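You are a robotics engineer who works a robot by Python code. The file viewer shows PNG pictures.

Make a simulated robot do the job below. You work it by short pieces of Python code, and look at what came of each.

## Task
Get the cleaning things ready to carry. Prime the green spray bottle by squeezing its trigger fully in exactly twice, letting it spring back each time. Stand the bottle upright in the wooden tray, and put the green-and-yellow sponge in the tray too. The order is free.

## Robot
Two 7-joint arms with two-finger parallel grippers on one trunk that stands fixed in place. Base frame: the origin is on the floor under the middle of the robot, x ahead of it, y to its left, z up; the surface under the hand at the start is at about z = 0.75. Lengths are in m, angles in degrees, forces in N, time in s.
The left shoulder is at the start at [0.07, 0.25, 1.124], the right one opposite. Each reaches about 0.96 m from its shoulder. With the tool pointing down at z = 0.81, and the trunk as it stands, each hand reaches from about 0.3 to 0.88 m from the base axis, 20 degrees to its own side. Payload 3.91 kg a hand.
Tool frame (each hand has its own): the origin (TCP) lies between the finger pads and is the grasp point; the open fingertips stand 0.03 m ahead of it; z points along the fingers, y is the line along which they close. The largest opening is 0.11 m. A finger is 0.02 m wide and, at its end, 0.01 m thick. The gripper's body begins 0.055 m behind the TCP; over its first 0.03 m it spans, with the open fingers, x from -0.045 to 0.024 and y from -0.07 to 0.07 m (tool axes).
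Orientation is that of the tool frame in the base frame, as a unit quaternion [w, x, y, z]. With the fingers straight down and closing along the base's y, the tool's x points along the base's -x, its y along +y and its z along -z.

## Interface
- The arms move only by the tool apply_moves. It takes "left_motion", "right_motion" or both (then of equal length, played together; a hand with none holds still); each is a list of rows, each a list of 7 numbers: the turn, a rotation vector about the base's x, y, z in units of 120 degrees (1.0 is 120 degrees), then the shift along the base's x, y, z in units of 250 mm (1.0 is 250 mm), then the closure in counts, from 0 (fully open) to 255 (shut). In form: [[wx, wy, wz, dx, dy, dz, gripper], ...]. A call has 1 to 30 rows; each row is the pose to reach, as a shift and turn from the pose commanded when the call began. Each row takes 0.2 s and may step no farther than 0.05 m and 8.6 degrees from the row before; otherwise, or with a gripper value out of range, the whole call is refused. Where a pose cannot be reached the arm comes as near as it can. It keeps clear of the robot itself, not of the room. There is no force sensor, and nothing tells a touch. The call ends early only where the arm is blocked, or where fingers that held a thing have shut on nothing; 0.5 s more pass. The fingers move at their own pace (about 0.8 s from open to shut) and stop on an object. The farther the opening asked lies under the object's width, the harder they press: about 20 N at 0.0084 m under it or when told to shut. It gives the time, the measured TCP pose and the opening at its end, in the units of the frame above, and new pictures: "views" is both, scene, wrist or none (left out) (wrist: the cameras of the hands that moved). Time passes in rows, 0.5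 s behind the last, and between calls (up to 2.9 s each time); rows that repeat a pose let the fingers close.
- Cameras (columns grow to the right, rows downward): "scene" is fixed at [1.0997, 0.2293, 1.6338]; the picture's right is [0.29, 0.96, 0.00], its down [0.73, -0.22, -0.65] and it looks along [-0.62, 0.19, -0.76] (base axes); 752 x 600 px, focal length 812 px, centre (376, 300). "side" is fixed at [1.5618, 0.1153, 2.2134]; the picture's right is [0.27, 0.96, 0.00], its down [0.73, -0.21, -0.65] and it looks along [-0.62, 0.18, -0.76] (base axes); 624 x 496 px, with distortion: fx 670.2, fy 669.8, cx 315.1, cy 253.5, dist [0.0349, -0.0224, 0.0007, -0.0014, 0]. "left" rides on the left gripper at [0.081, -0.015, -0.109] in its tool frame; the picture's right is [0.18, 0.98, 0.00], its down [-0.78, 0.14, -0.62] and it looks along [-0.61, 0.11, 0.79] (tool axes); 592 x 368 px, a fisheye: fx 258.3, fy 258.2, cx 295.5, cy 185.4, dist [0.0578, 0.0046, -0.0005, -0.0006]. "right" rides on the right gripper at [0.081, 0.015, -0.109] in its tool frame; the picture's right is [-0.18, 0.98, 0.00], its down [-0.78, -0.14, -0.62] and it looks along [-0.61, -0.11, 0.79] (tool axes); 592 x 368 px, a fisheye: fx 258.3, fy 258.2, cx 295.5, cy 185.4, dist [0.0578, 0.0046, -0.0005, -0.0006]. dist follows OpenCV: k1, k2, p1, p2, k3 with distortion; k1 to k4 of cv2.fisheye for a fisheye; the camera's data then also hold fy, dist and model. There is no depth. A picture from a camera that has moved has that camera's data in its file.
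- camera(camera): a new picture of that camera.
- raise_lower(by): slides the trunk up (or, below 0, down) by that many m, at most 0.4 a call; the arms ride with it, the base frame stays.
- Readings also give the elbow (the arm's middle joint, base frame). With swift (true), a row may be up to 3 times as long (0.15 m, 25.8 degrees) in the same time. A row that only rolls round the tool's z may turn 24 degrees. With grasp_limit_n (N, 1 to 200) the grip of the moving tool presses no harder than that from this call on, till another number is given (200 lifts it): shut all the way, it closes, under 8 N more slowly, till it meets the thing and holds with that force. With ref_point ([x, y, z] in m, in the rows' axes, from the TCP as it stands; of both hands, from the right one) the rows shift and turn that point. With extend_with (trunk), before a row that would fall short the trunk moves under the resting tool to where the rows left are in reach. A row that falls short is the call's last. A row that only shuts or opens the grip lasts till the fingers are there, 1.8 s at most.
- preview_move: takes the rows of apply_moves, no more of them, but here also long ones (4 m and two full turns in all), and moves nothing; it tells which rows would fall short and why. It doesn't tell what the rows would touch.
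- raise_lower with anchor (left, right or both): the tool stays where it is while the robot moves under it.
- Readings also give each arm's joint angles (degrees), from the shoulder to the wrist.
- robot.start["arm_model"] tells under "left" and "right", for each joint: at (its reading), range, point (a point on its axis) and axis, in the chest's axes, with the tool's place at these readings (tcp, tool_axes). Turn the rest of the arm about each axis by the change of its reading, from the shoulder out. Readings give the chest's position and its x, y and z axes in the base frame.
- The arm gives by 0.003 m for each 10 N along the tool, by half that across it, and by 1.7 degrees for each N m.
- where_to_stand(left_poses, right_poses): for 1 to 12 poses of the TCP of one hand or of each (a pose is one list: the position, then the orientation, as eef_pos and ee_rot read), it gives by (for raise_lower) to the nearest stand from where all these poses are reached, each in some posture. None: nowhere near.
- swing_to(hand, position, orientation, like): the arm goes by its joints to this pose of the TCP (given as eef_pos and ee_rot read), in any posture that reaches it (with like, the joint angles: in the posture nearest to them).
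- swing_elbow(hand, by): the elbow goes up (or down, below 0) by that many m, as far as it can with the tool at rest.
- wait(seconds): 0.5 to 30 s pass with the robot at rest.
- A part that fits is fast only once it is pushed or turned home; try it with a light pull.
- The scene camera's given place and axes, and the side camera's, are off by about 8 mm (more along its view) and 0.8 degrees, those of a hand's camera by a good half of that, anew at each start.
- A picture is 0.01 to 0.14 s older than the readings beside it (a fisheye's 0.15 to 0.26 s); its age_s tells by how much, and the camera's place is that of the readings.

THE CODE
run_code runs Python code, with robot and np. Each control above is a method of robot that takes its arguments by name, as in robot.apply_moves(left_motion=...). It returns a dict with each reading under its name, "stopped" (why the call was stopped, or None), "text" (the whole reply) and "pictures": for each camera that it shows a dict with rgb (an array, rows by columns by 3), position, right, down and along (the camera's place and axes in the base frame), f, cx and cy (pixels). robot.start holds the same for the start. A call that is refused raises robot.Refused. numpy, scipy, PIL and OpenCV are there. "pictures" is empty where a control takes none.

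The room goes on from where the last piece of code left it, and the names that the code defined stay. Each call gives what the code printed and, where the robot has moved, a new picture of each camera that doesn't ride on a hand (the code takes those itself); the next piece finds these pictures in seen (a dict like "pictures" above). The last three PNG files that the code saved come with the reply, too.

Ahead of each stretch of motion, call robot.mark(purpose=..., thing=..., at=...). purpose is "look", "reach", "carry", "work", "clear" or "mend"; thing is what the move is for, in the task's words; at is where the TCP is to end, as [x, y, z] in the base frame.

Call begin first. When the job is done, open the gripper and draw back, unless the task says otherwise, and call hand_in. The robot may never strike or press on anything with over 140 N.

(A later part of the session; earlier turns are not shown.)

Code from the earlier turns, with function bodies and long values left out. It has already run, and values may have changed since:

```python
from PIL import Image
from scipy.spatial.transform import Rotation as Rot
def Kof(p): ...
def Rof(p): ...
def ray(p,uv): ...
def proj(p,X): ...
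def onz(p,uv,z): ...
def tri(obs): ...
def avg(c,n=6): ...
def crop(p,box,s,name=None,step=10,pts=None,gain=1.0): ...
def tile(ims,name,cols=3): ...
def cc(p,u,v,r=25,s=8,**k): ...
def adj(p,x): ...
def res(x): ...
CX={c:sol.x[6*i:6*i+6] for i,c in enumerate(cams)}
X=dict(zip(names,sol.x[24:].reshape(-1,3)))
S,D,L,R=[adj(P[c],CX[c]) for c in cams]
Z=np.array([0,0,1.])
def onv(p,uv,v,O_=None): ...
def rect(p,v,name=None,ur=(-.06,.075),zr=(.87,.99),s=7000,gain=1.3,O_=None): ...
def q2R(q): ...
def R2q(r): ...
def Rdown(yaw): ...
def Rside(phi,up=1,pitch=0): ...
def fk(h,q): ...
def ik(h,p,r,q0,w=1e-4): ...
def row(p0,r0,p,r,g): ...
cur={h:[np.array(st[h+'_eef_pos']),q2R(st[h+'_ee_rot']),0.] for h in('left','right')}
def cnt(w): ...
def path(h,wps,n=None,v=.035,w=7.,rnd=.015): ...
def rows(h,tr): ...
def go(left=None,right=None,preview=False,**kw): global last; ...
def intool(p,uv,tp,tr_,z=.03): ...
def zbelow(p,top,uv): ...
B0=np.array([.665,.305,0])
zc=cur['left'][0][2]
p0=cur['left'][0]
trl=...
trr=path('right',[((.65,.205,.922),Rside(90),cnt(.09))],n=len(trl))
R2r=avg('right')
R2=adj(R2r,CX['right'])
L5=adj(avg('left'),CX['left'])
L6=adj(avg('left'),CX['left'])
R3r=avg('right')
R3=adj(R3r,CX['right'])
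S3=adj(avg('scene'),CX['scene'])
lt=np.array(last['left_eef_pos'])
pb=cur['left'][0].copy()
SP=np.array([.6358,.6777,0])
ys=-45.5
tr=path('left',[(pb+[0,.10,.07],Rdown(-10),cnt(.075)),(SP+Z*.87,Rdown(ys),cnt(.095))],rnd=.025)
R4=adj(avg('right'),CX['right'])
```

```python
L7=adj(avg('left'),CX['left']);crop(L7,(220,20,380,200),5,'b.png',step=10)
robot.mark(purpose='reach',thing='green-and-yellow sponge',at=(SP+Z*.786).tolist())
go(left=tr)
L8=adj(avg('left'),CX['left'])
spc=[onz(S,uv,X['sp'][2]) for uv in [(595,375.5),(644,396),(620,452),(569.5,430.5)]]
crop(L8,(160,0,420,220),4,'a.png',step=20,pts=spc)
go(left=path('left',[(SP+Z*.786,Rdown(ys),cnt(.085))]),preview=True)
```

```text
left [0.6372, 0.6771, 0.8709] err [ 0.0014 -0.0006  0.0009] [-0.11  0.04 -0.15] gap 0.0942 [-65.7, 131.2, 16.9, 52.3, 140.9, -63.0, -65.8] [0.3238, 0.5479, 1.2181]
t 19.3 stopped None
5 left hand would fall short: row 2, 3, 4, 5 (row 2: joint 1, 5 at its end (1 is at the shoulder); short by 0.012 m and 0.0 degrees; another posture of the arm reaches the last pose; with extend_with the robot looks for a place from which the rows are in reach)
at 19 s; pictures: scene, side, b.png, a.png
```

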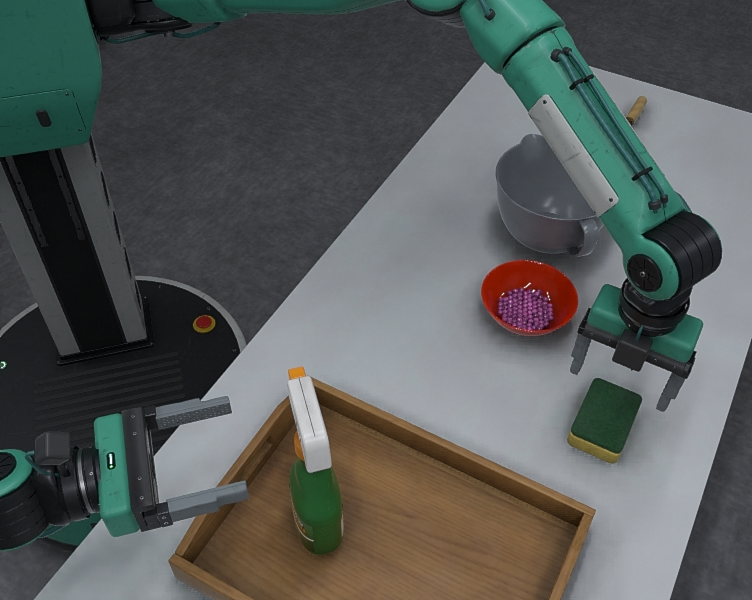

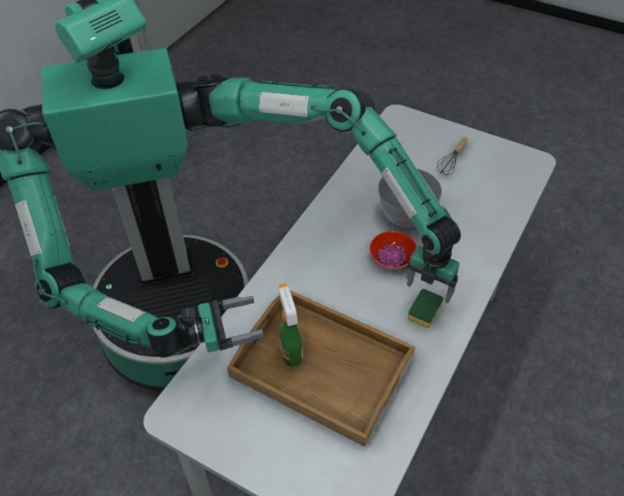

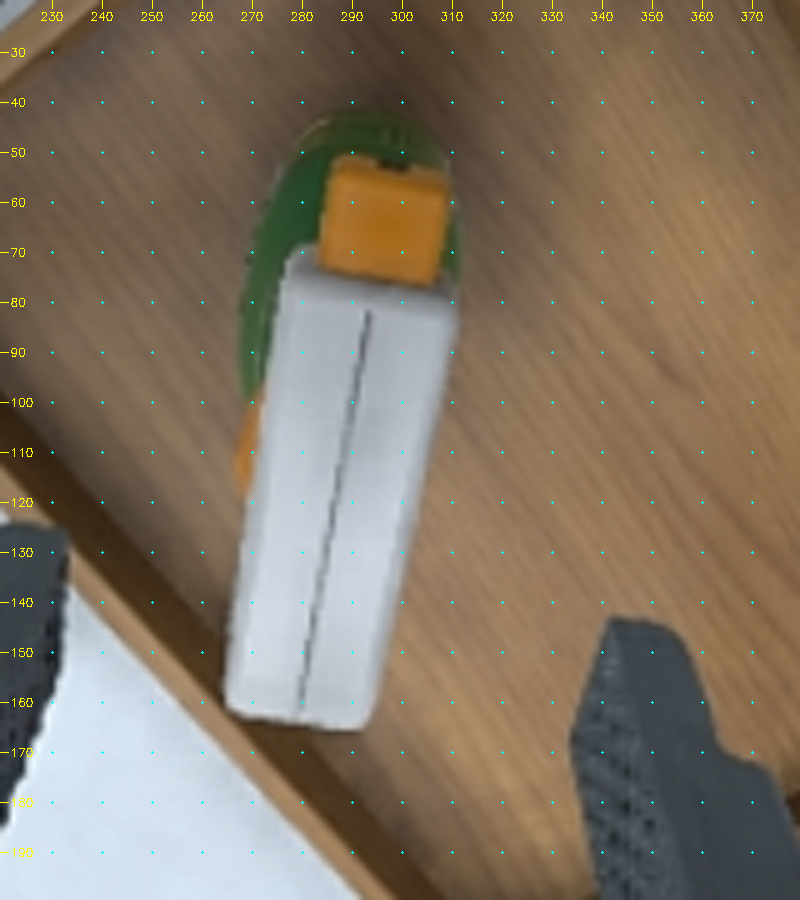

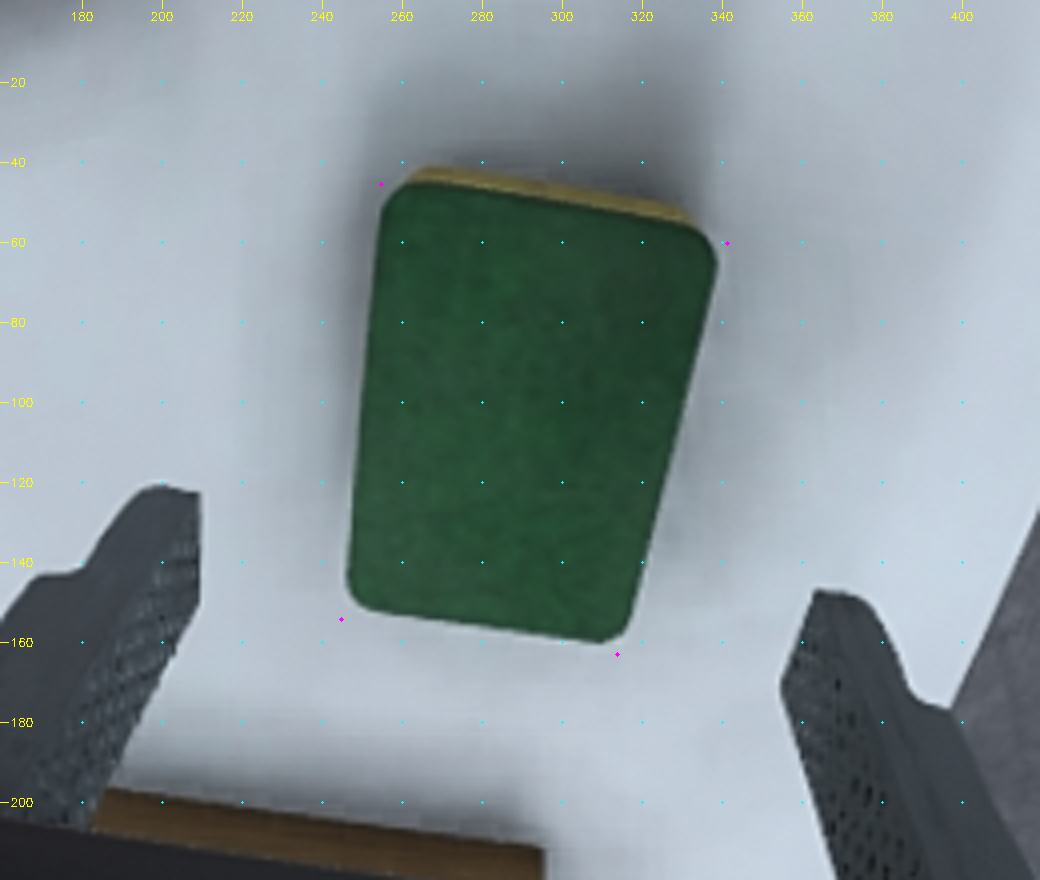

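```python
ql=np.array(last['left_joint angles'])
for lean in(0,-10,-20,10,20):
    r=Rdown(ys)*Rot.from_euler('y',lean,degrees=True)
    q,e=ik('left',SP+Z*.786,r,ql,w=2e-5);print(lean,q.round(),round(e,4),fk('left',q)[2][3].round(2))
    go(left=path('left',[(SP+Z*.786,r,cnt(.085))]),preview=True)
print(last['text'])
```

```text
0 [-66. 137.   0.  62. 158. -43. -71.] 0.0341 [0.34 0.53 1.22]
5 left hand would fall short: row 2, 3, 4, 5 (row 2: joint 1, 5 at its end (1 is at the shoulder); short by 0.012 m and 0.0 degrees; another posture of the arm reaches the last pose; with extend_with the robot looks for a place from which the rows are in reach)
-10 [-66. 132.   3.  61. 164. -42. -79.] 0.0303 [0.32 0.55 1.22]
5 left hand would fall short: row 2, 3, 4, 5 (row 2: joint 1, 5 at its end (1 is at the shoulder); short by 0.01 m and 1.0 degrees; another posture of the arm reaches the last pose; with extend_with the robot looks for a place from which the rows are in reach)
-20 [-66. 125.  10.  62. 164. -41. -83.] 0.0323 [0.29 0.58 1.2 ]
5 left hand would fall short: row 2, 3, 4, 5 (row 2: joint 1, 5 at its end (1 is at the shoulder); short by 0.007 m and 2.0 degrees; another posture of the arm reaches the last pose; with extend_with the robot looks for a place from which the rows are in reach)
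10 [-66. 139.   0.  63. 147. -45. -61.] 0.0415 [0.35 0.51 1.23]
5 left hand would fall short: row 2, 3, 4, 5 (row 2: joint 1, 5 at its end (1 is at the shoulder); short by 0.017 m and 2.0 degrees; another posture of the arm reaches the last pose; with extend_with the robot looks for a place from which the rows are in reach)
20 [-66. 141.   0.  64. 137. -48. -53.] 0.0517 [0.36 0.5  1.23]
5 left hand would fall short: row 2, 3, 4, 5 (row 2: joint 1 at its end (1 is at the shoulder); short by 0.021 m and 5.0 degrees; another posture of the arm reaches the last pose; with extend_with the robot looks for a place from which the rows are in reach)
time: 19.3
left_eef_pos: [0.6372, 0.6771, 0.8709]
left_ee_rot: [0.0, 0.388, 0.922, -0.001]
left_finger_gap: 0.0942
left_joint angles: [-65.7, 131.2, 16.9, 52.3, 140.9, -63.0, -65.8]
left_elbow: [0.3238, 0.5479, 1.2181]
right_eef_pos: [0.6473, 0.2026, 0.9219]
right_ee_rot: [-0.499, 0.501, 0.5, 0.5]
right_finger_gap: 0.0902
right_joint angles: [46.1, -1.1, -44.4, 68.1, 108.8, -48.8, 107.4]
right_elbow: [0.37, -0.228, 0.857]
left joints allow a turn about the tool's z of: [100.0, -240.0]
trunk travel left (down, up): [-0.559, 0.381]
chest position: [0.0038, 0.0028, 1.1244]
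chest axes: [[1.0, 0.0001, -0.004], [-0.0001, 1.0, -0.0023], [0.004, 0.0023, 1.0]]
at 19 s; pictures: scene, side
```

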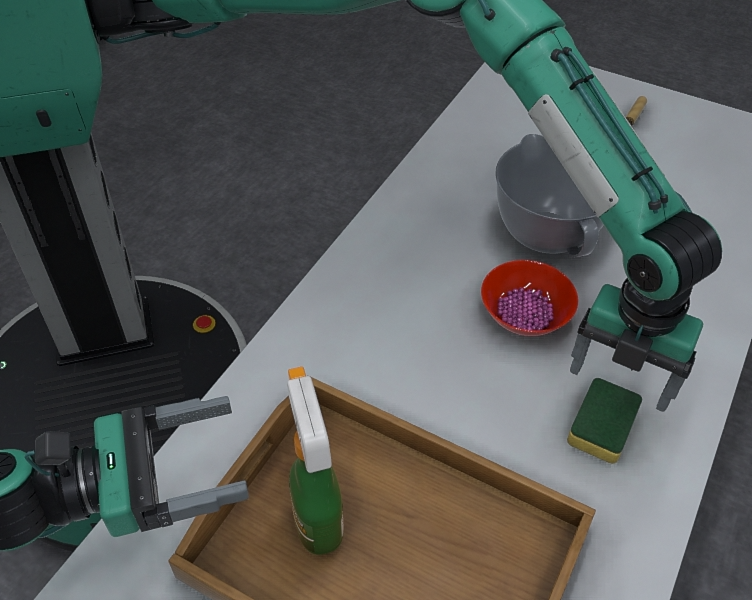

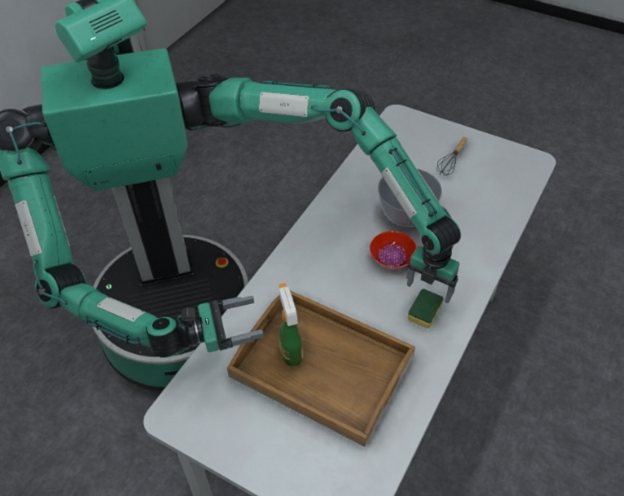

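```python
def trayp(a,b): return np.r_[X['A'][:2]+a*np.array([.7071,.7071])+b*np.array([.7071,-.7071]),0]
qr=np.array(last['right_joint angles'])
for dz in(.084,.13):
  for a,b in[(.26,.10),(.24,.09),(.22,.08),(.28,.085),(.26,.14)]:
    p=trayp(a,b);q,e=ik('left',p+Z*(.797+dz),Rdown(ys),ql,w=2e-5);print(dz,a,b,p.round(3),q.round(),round(e,4))
  q,e=ik('right',np.array([.655,.29,.916+dz]),Rside(90),qr,w=2e-5);print('right',q.round(),round(e,4),fk('right',q)[2][3].round(2)-Z*dz)
print(robot.where_to_stand(left_poses=[(SP+Z*.786).tolist()+R2q(Rdown(ys)),(trayp(.26,.1)+Z*.797).tolist()+R2q(Rdown(ys))])['text'])
```

```text
0.084 0.26 0.1 [0.743 0.445 0.   ] [-66. 147.  26.  63. 136. -57. -40.] 0.0197
0.084 0.24 0.09 [0.722 0.438 0.   ] [-66. 147.  26.  64. 136. -59. -39.] 0.0055
0.084 0.22 0.08 [0.7   0.431 0.   ] [-64. 147.  24.  69. 136. -57. -37.] 0.0
0.084 0.28 0.085 [0.746 0.47  0.   ] [-66. 147.  23.  61. 140. -57. -44.] 0.0219
0.084 0.26 0.14 [0.771 0.417 0.   ] [-66. 147.  29.  65. 133. -54. -36.] 0.0409
right [ 56. -11. -46.  58. 107. -45. 112.] 0.0 [ 0.4   -0.16   0.836]
0.13 0.26 0.1 [0.743 0.445 0.   ] [-66. 147.  31.  58. 134. -66. -41.] 0.0055
0.13 0.24 0.09 [0.722 0.438 0.   ] [-63. 147.  28.  63. 136. -65. -39.] 0.0
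0.13 0.22 0.08 [0.7   0.431 0.   ] [-59. 147.  23.  70. 137. -61. -38.] 0.0
0.13 0.28 0.085 [0.746 0.47  0.   ] [-66. 147.  28.  55. 137. -66. -45.] 0.0078
0.13 0.26 0.14 [0.771 0.417 0.   ] [-66. 147.  35.  60. 131. -63. -36.] 0.027
right [ 60. -11. -46.  60. 106. -45. 118.] 0.0 [ 0.41 -0.16  0.81]
by: -0.1
at 19 s; pictures: scene, side
```

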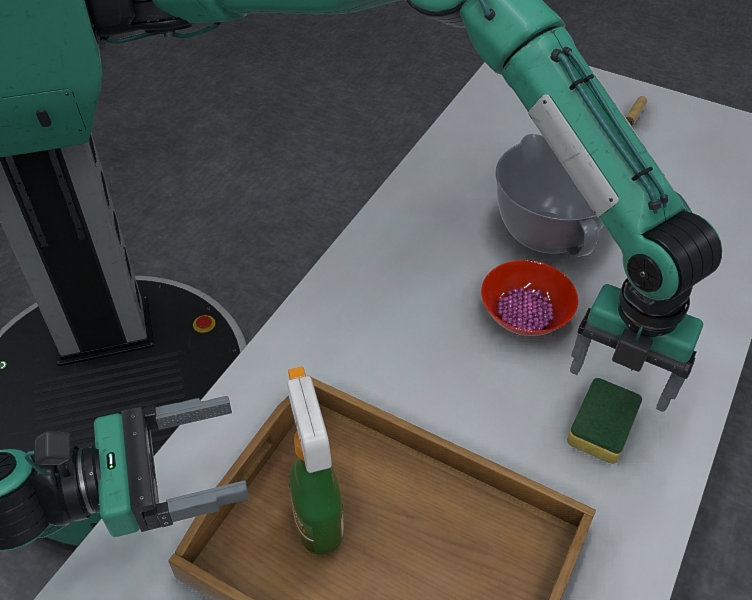

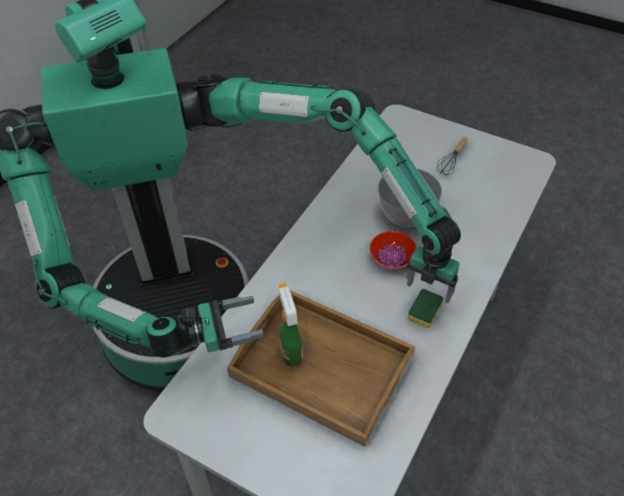

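```python
last=robot.raise_lower(by=-.083,anchor='right');print(last['text'])
cur['left'][0]=cur['left'][0]-Z*.083
L9=adj(avg('left'),CX['left']);crop(L9,(130,0,450,260),3,'a.png',step=20,pts=spc)
```

```text
time: 21.1
left_eef_pos: [0.637, 0.6787, 0.7874]
left_ee_rot: [-0.002, 0.387, 0.922, -0.001]
left_finger_gap: 0.0942
left_joint angles: [-65.7, 131.4, 16.5, 52.3, 141.4, -62.7, -65.9]
left_elbow: [0.3259, 0.5463, 1.139]
right_eef_pos: [0.6488, 0.203, 0.9236]
right_ee_rot: [-0.5, 0.5, 0.5, 0.5]
right_finger_gap: 0.0902
right_joint angles: [52.5, 0.6, -46.0, 73.7, 106.9, -46.4, 119.0]
right_elbow: [0.3969, -0.2403, 0.8092]
trunk travel left (down, up): [-0.476, 0.464]
chest position: [0.0042, 0.0028, 1.0432]
chest axes: [[1.0, 0.0, -0.0044], [0.0, 1.0, -0.0022], [0.0044, 0.0022, 1.0]]
at 21 s; pictures: scene, side, a.png
```

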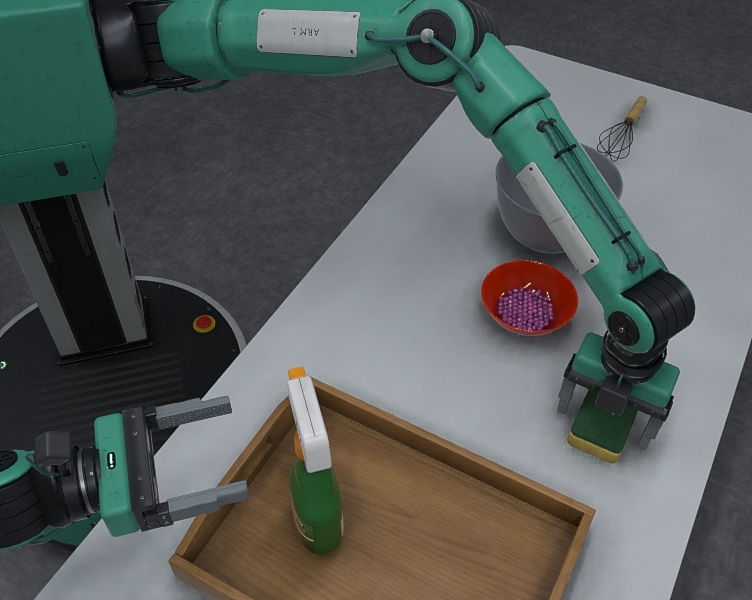

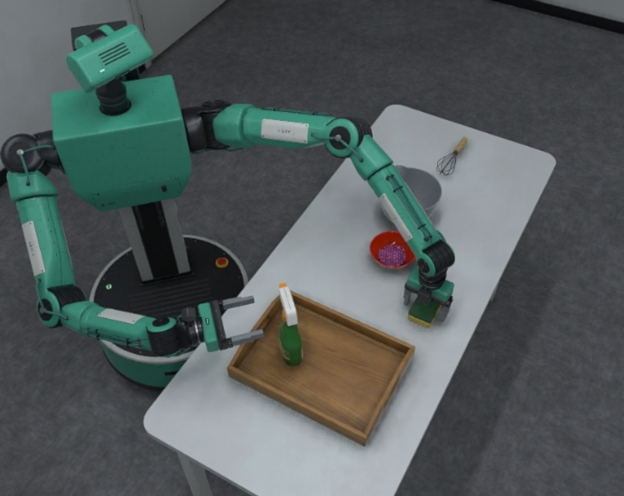

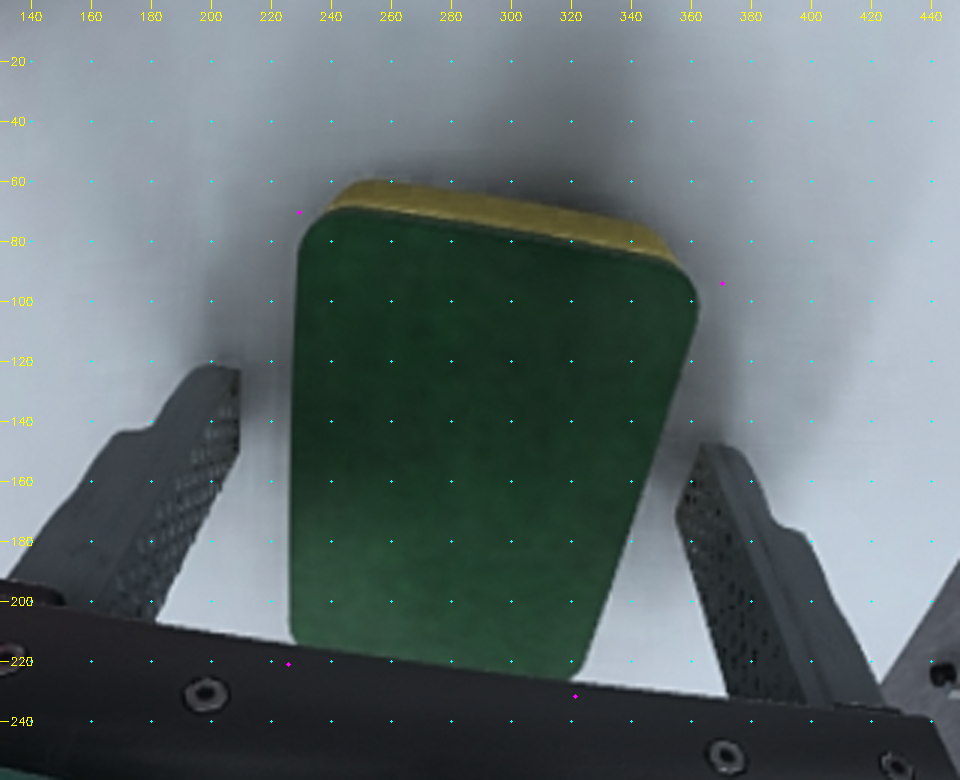

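```python
ps=cur['left'][0].copy()
go(left=[(ps,Rdown(ys),255)],grasp_limit_n=8)
for a,b in[(.25,.09),(.24,.085),(.235,.08)]:
    p=trayp(a,b);print(p)
    tr=path('left',[(ps+[0,-.005,.085],Rdown(ys),255),(p+Z*(ps[2]+.085),Rdown(ys),255),(p+Z*(ps[2]+.0095),Rdown(ys),255)],v=.03)
    go(left=tr,preview=True)
print(np.array([t[0] for t in tr]).round(3))
```

```text
left [0.6374, 0.6789, 0.7873] err [0.0016 0.0012 0.0003] [-0.21  0.09 -0.15] gap 0.0534 [-66.0, 131.4, 16.9, 52.0, 141.3, -62.9, -66.0] [0.3235, 0.5481, 1.1358]
t 23.8 stopped None
[0.72862542 0.44489438 0.        ]
16 left hand would fall short: row 15, 16 (row 15: joint 1, 2 at its end (1 is at the shoulder); short by 0.015 m and 0.0 degrees; another posture of the arm reaches the last pose; with extend_with the robot looks for a place from which the rows are in reach)
[0.71801892 0.44135888 0.        ]
16 every row is in reach
[0.71094792 0.44135888 0.        ]
16 every row is in reach
[[0.636 0.677 0.798]
 [0.636 0.676 0.821]
 [0.636 0.674 0.849]
 [0.639 0.664 0.869]
 [0.646 0.64  0.872]
 [0.655 0.613 0.872]
 [0.664 0.586 0.872]
 [0.673 0.559 0.872]
 [0.682 0.532 0.872]
 [0.69  0.505 0.872]
 [0.699 0.478 0.872]
 [0.707 0.453 0.87 ]
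 [0.711 0.442 0.853]
 [0.711 0.441 0.825]
 [0.711 0.441 0.805]
 [0.711 0.441 0.796]]
at 24 s; pictures: scene, side
```

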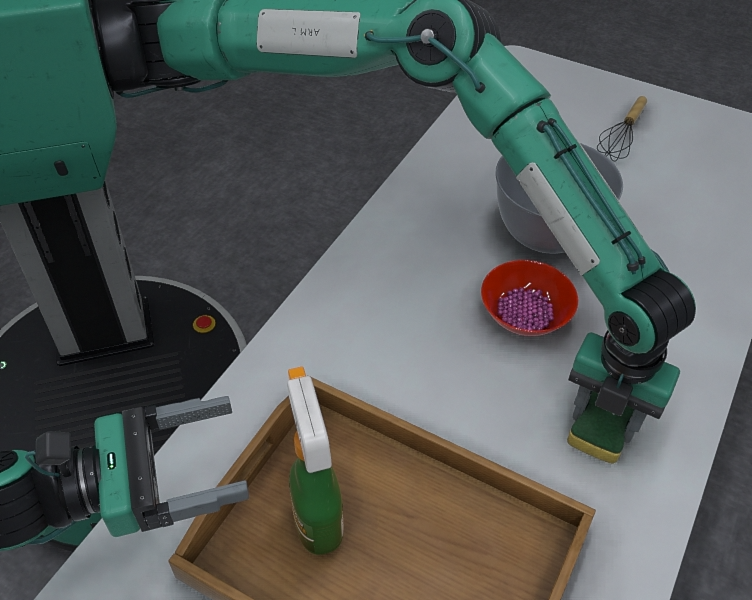

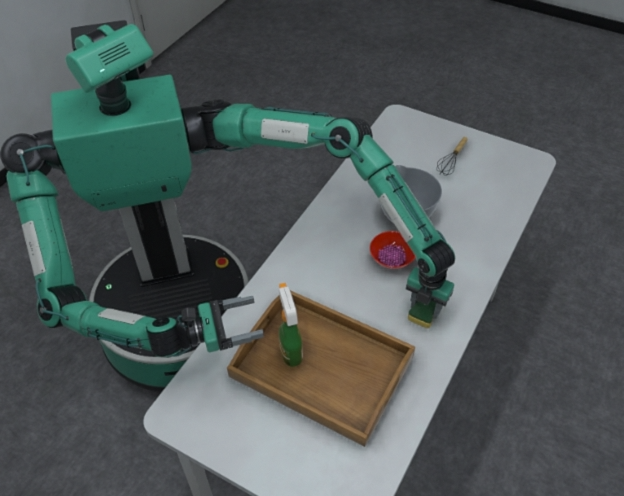

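```python
p=trayp(.235,.079);pe=p+Z*(ps[2]+.0095)
robot.mark(purpose='carry',thing='green-and-yellow sponge',at=pe.tolist())
go(left=path('left',[(ps+[0,-.005,.085],Rdown(ys),255),(p+Z*(ps[2]+.085),Rdown(ys),255),(pe,Rdown(ys),255)],v=.028))
L10=adj(avg('left'),CX['left']);crop(L10,(0,0,592,368),2,'a.png',step=40)
```

```text
left [0.7124, 0.4414, 0.7975] err [ 0.0022 -0.0007  0.001 ] [-0.13 -0.32 -0.04] gap 0.0449 [-65.7, 144.8, 28.3, 66.2, 132.5, -59.7, -37.5] [0.3782, 0.4713, 1.1639]
t 27.7 stopped None
at 28 s; pictures: scene, side, a.png
```

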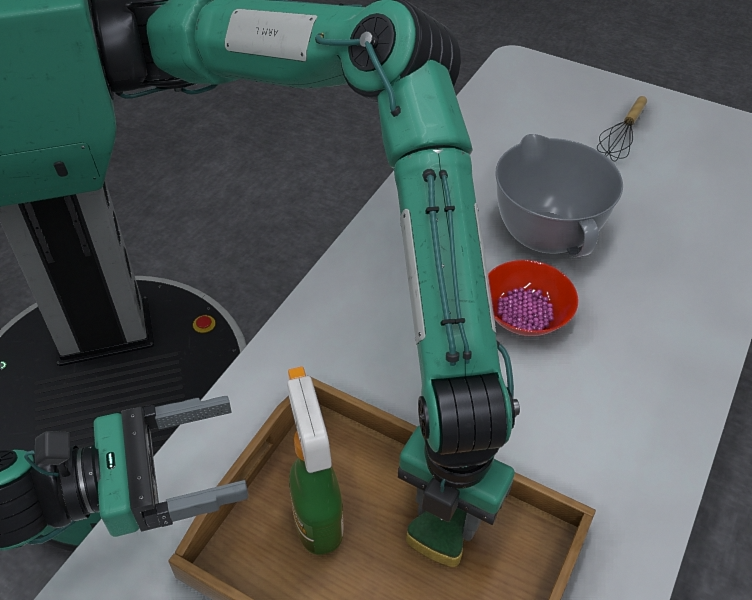

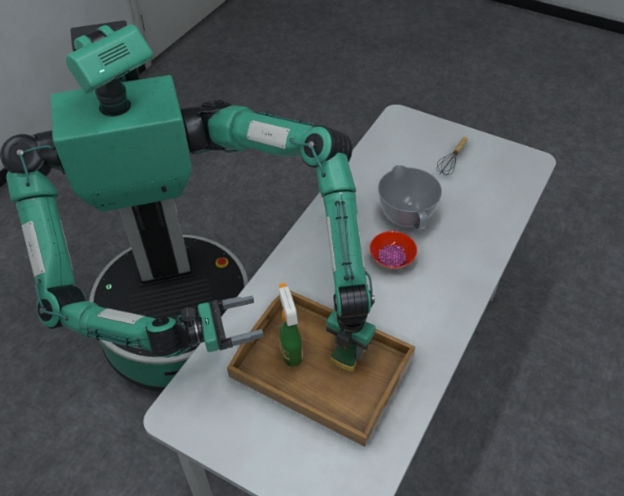

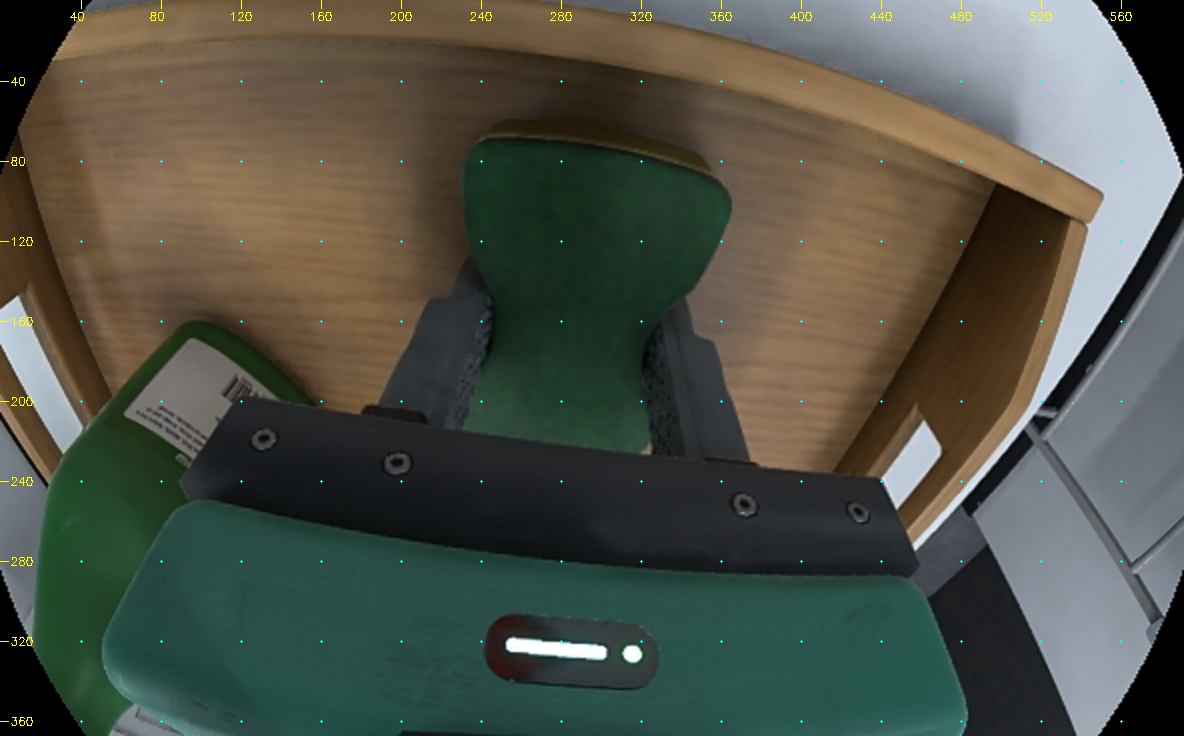

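```python
pc=np.array([.66,.55,.98])
robot.mark(purpose='clear',thing='green-and-yellow sponge',at=pc.tolist())
cur['left'][2]=cnt(.082)
tr=[(pe,Rdown(ys),cnt(.06)),(pe,Rdown(ys),cnt(.082))]+path('left',[(pe+Z*.08,Rdown(ys),cnt(.082)),(pc,Rdown(ys),0)],v=.033)
go(left=tr)
R5r=avg('right');R5=adj(R5r,CX['right']);S5=adj(avg('scene'),CX['scene'])
crop(R5,(200,20,400,200),6,'a.png')
crop(S5,(140,350,360,530),5,'b.png',step=20)
print(onz(L7,(293.5,81.7),X['s1'][2]+.009),onz(L7,(279,164.5),X['s2'][2]+.009))
```

```text
left [0.6613, 0.5502, 0.9795] err [ 0.0013  0.0002 -0.0005] [-0.34 -0.23  0.22] gap 0.1085 [-47.1, 133.5, 29.6, 64.8, 127.0, -80.6, -45.3] [0.2893, 0.5333, 1.2226]
t 30.9 stopped None
[0.62955336 0.30030048 0.98558075] [0.69597847 0.3002496  0.9838092 ]
at 31 s; pictures: scene, side, a.png, b.png
```

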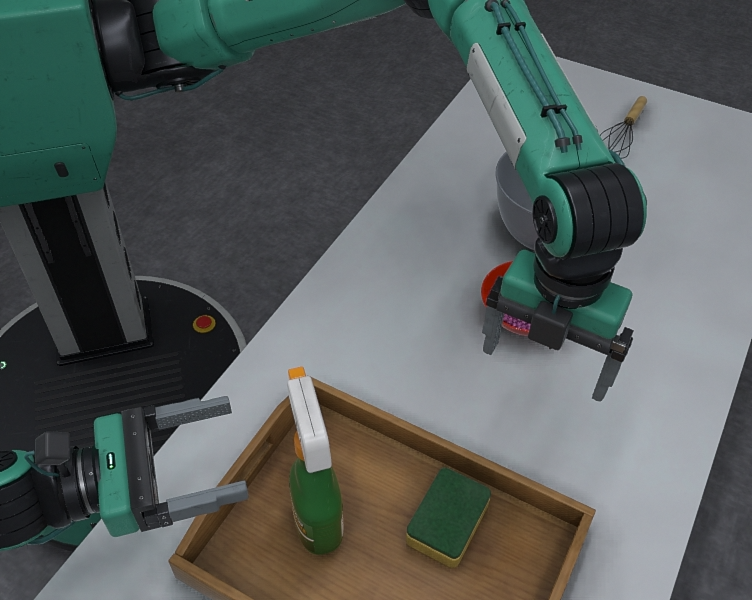

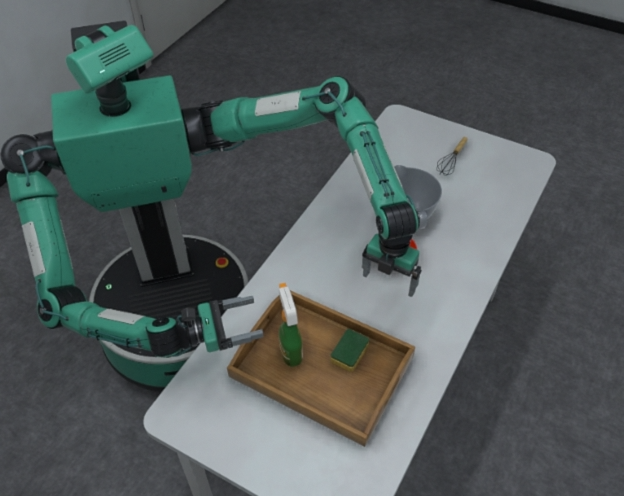

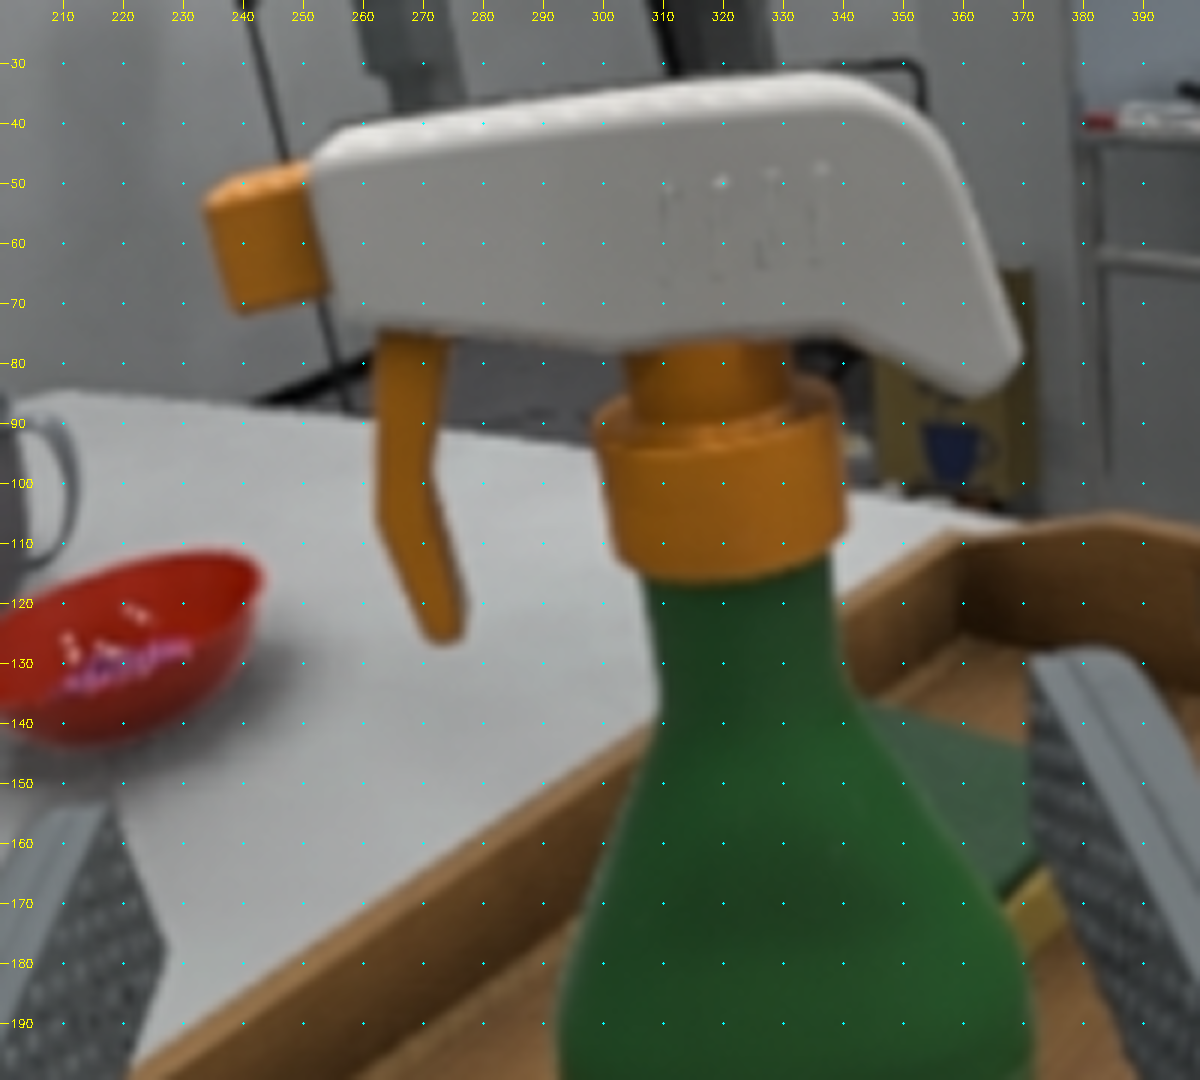

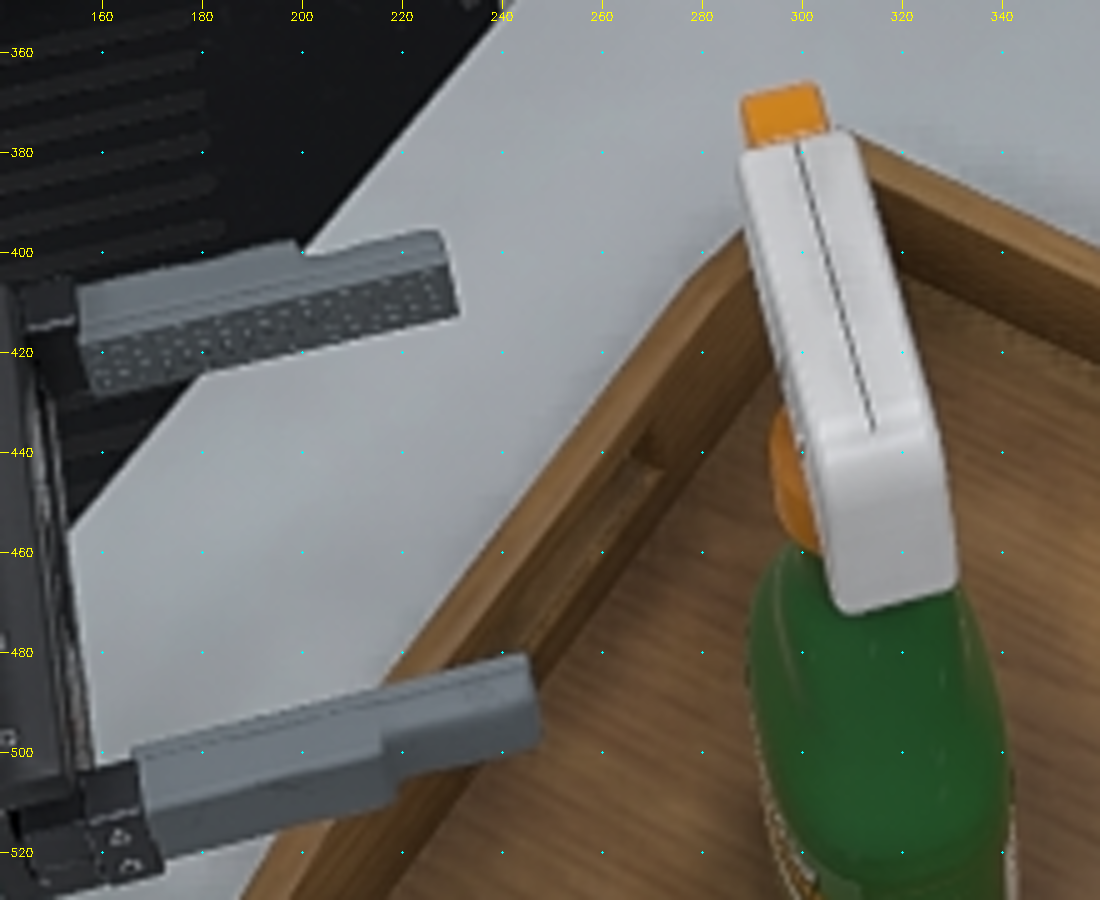

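```python
tp=np.array(last['right_eef_pos']);tq=q2R(last['right_ee_rot']);print(tp,cur['right'][0])
for uv in[(218,153),(227.5,177),(371,129),(371.3,157)]: print(intool(R5,uv,tp,tq))
print(tri([(L7,(293.5,81.7)),(S5,(299,378.5))]),tri([(L7,(279,164.5)),(S5,(314.4,436))]))
print(tri([(L7,(285.5,54)),(S5,(287.5,369.5)),(R5,(233.2,53.5))]))
print('finger',tri([(S5,(229,402.5)),(R5,(218,153))]),tri([(S5,(231.5,412.5)),(R5,(227.5,177))]),tri([(S5,(245,480)),(R5,(371,129))]))
def ony(p,uv,y):
    d=ray(p,uv);return (p['position']+d*(y-p['position'][1])/d[1]).round(4)
yb=.3015
for n,uv,v in[('tip',(273.5,126.8),.007),('tipfront',(270,125),.007),('knee',(262.3,107),.007),('trig top',(268.5,75),.007),('collar bottom',(320,116.3),.016),('collar top',(318,93),.016),('collar back',(340,96),0),('collar front',(300.3,102),0),('tail',(362,85.5),.011),('neck back',(338.5,122),0),('neck end',(340,132),0)]:
    print(n,ony(R5,uv,yb-v))
```

```text
[0.6475 0.2018 0.9231] [0.65  0.205 0.922]
[ 0.008  -0.0486  0.03  ]
[-0.0109 -0.0487  0.03  ]
[0.0081 0.0456 0.03  ]
[-0.0115  0.0454  0.03  ]
(array([0.6292, 0.3004, 0.9869]), [array([0.2, 0.1]), array([-0.1,  0. ])]) (array([0.695 , 0.3001, 0.9853]), [array([-0.1, -0. ]), array([ 0.1, -0. ])])
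(array([0.6118, 0.2923, 0.9809]), [array([ 0.4, -2.5]), array([-0.3,  0.6]), array([ 1.5, -1.2])])
finger (array([0.5995, 0.2309, 0.9317]), [array([0. , 0.1]), array([-0.1, -0. ])]) (array([0.5992, 0.2313, 0.9128]), [array([0. , 0.1]), array([-0.2, -0.1])]) (array([0.6923, 0.2305, 0.9322]), [array([-0.2,  0.8]), array([-1.1, -0.6])])
tip [0.6264 0.2945 0.9141]
tipfront [0.6238 0.2945 0.9162]
knee [0.6213 0.2945 0.9331]
trig top [0.6321 0.2945 0.9579]
collar bottom [0.6658 0.2855 0.9205]
collar top [0.6669 0.2855 0.9397]
collar back [0.6849 0.3015 0.9292]
collar front [0.6518 0.3015 0.9292]
tail [0.7016 0.2905 0.9393]
neck back [0.6814 0.3015 0.9059]
neck end [0.6818 0.3015 0.896 ]
at 31 s; pictures: none, as the robot has not moved
```

```python
RS=Rside(90);pq=np.array([.655,.297,.9175])
tr=path('right',[((.656,.24,.9175),RS,cnt(.084)),(pq,RS,cnt(.078))],v=.02)
go(right=tr,preview=True)
robot.mark(purpose='reach',thing='trigger of the green spray bottle',at=pq.tolist())
go(right=tr,grasp_limit_n=200)
R6=adj(avg('right'),CX['right']);S6=adj(avg('scene'),CX['scene'])
crop(R6,(150,10,450,260),4,'a.png',step=20)
O=np.array([.6683,.3005,0])
rect(R6,.007,'b.png',zr=(.88,1.0),s=7000)
```

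```text
7 every row is in reach
right [0.6525, 0.2948, 0.918] err [-0.0025 -0.0022  0.0005] [-0.11  0.23 -0.11] gap 0.08 [55.7, -11.3, -46.5, 59.9, 105.5, -44.5, 113.9] [0.4003, -0.1585, 0.8323]
t 32.9 stopped None
at 33 s; pictures: scene, side, a.png, b.png
```

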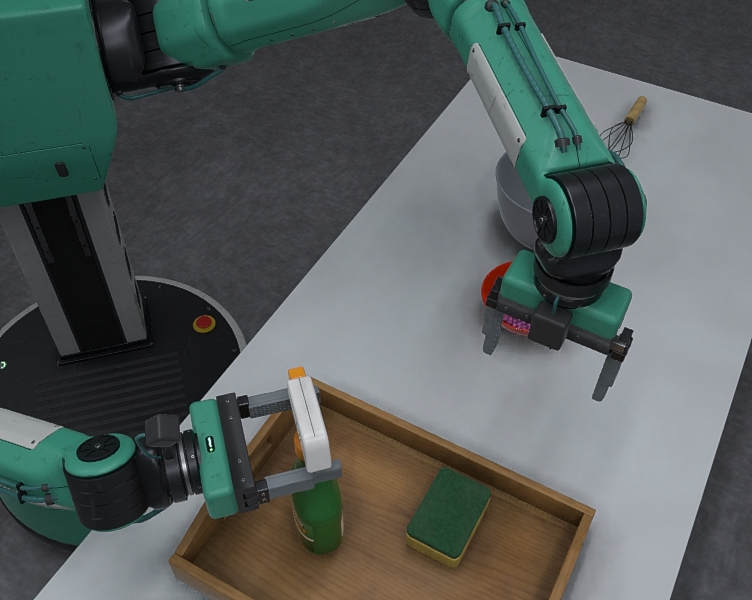

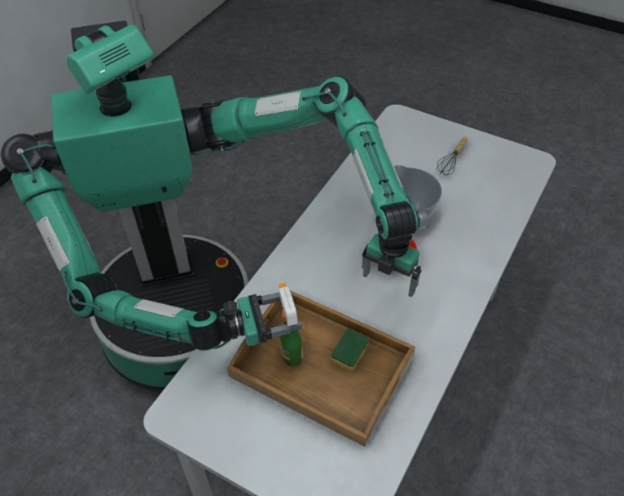

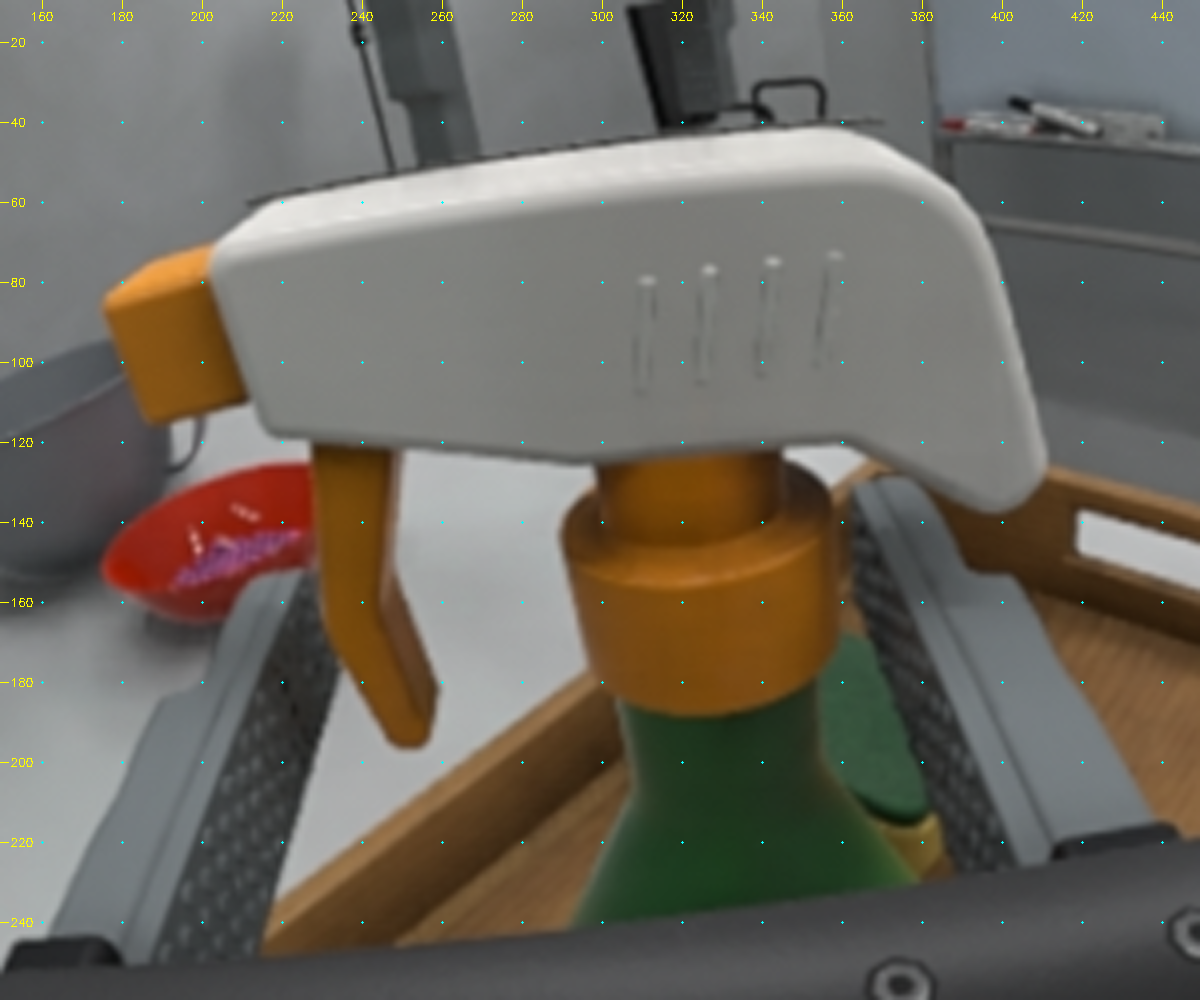

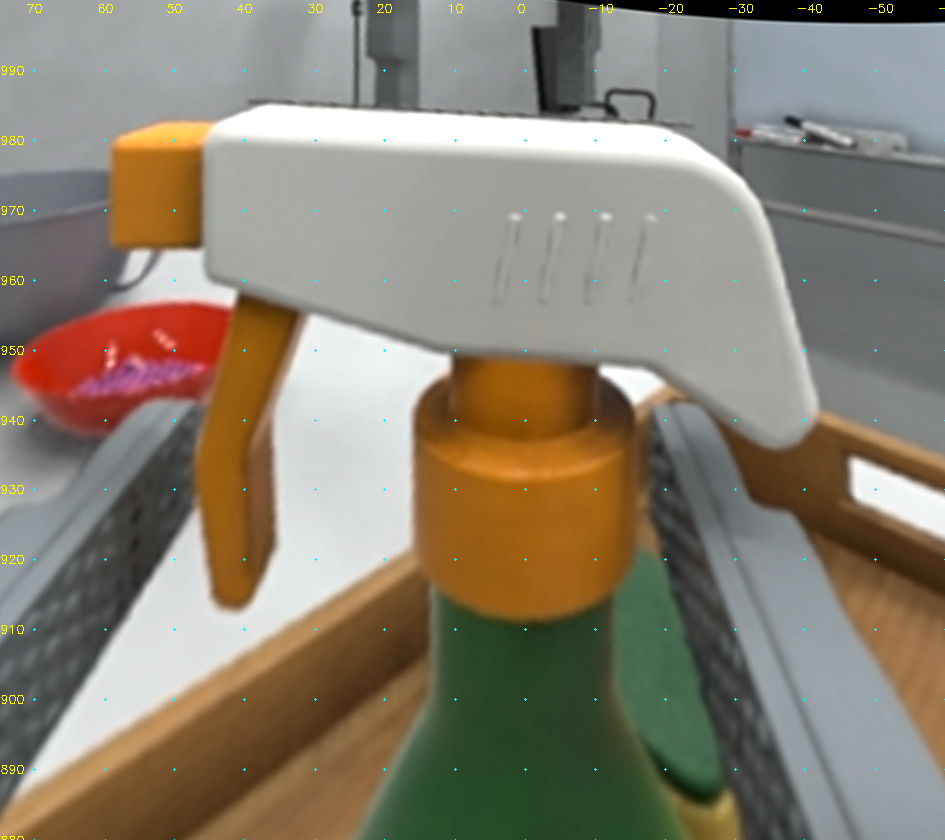

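```python
EX=np.array([1.,0,0])
robot.mark(purpose='work',thing='trigger of the green spray bottle',at=(pq+EX*.009).tolist())
sq=[(.002,.066),(.0035,.059),(.0055,.053),(.0075,.047),(.009,.041),(.009,0)]
go(right=[(pq+EX*d,RS,cnt(w)) for d,w in sq])
R7=adj(avg('right'),CX['right'])
crop(R7,(150,10,450,260),4,'a.png',step=20)
rect(R7,.007,'b.png',zr=(.88,1.0),s=7000)
```

```text
right [0.6626, 0.2955, 0.9185] err [-0.0014 -0.0015  0.001 ] [-0.11  0.23  0.11] gap 0.0495 [56.7, -12.3, -45.2, 56.6, 106.5, -46.0, 111.8] [0.4042, -0.1506, 0.8398]
t 34.5 stopped None
at 35 s; pictures: scene, side, a.png, b.png
```

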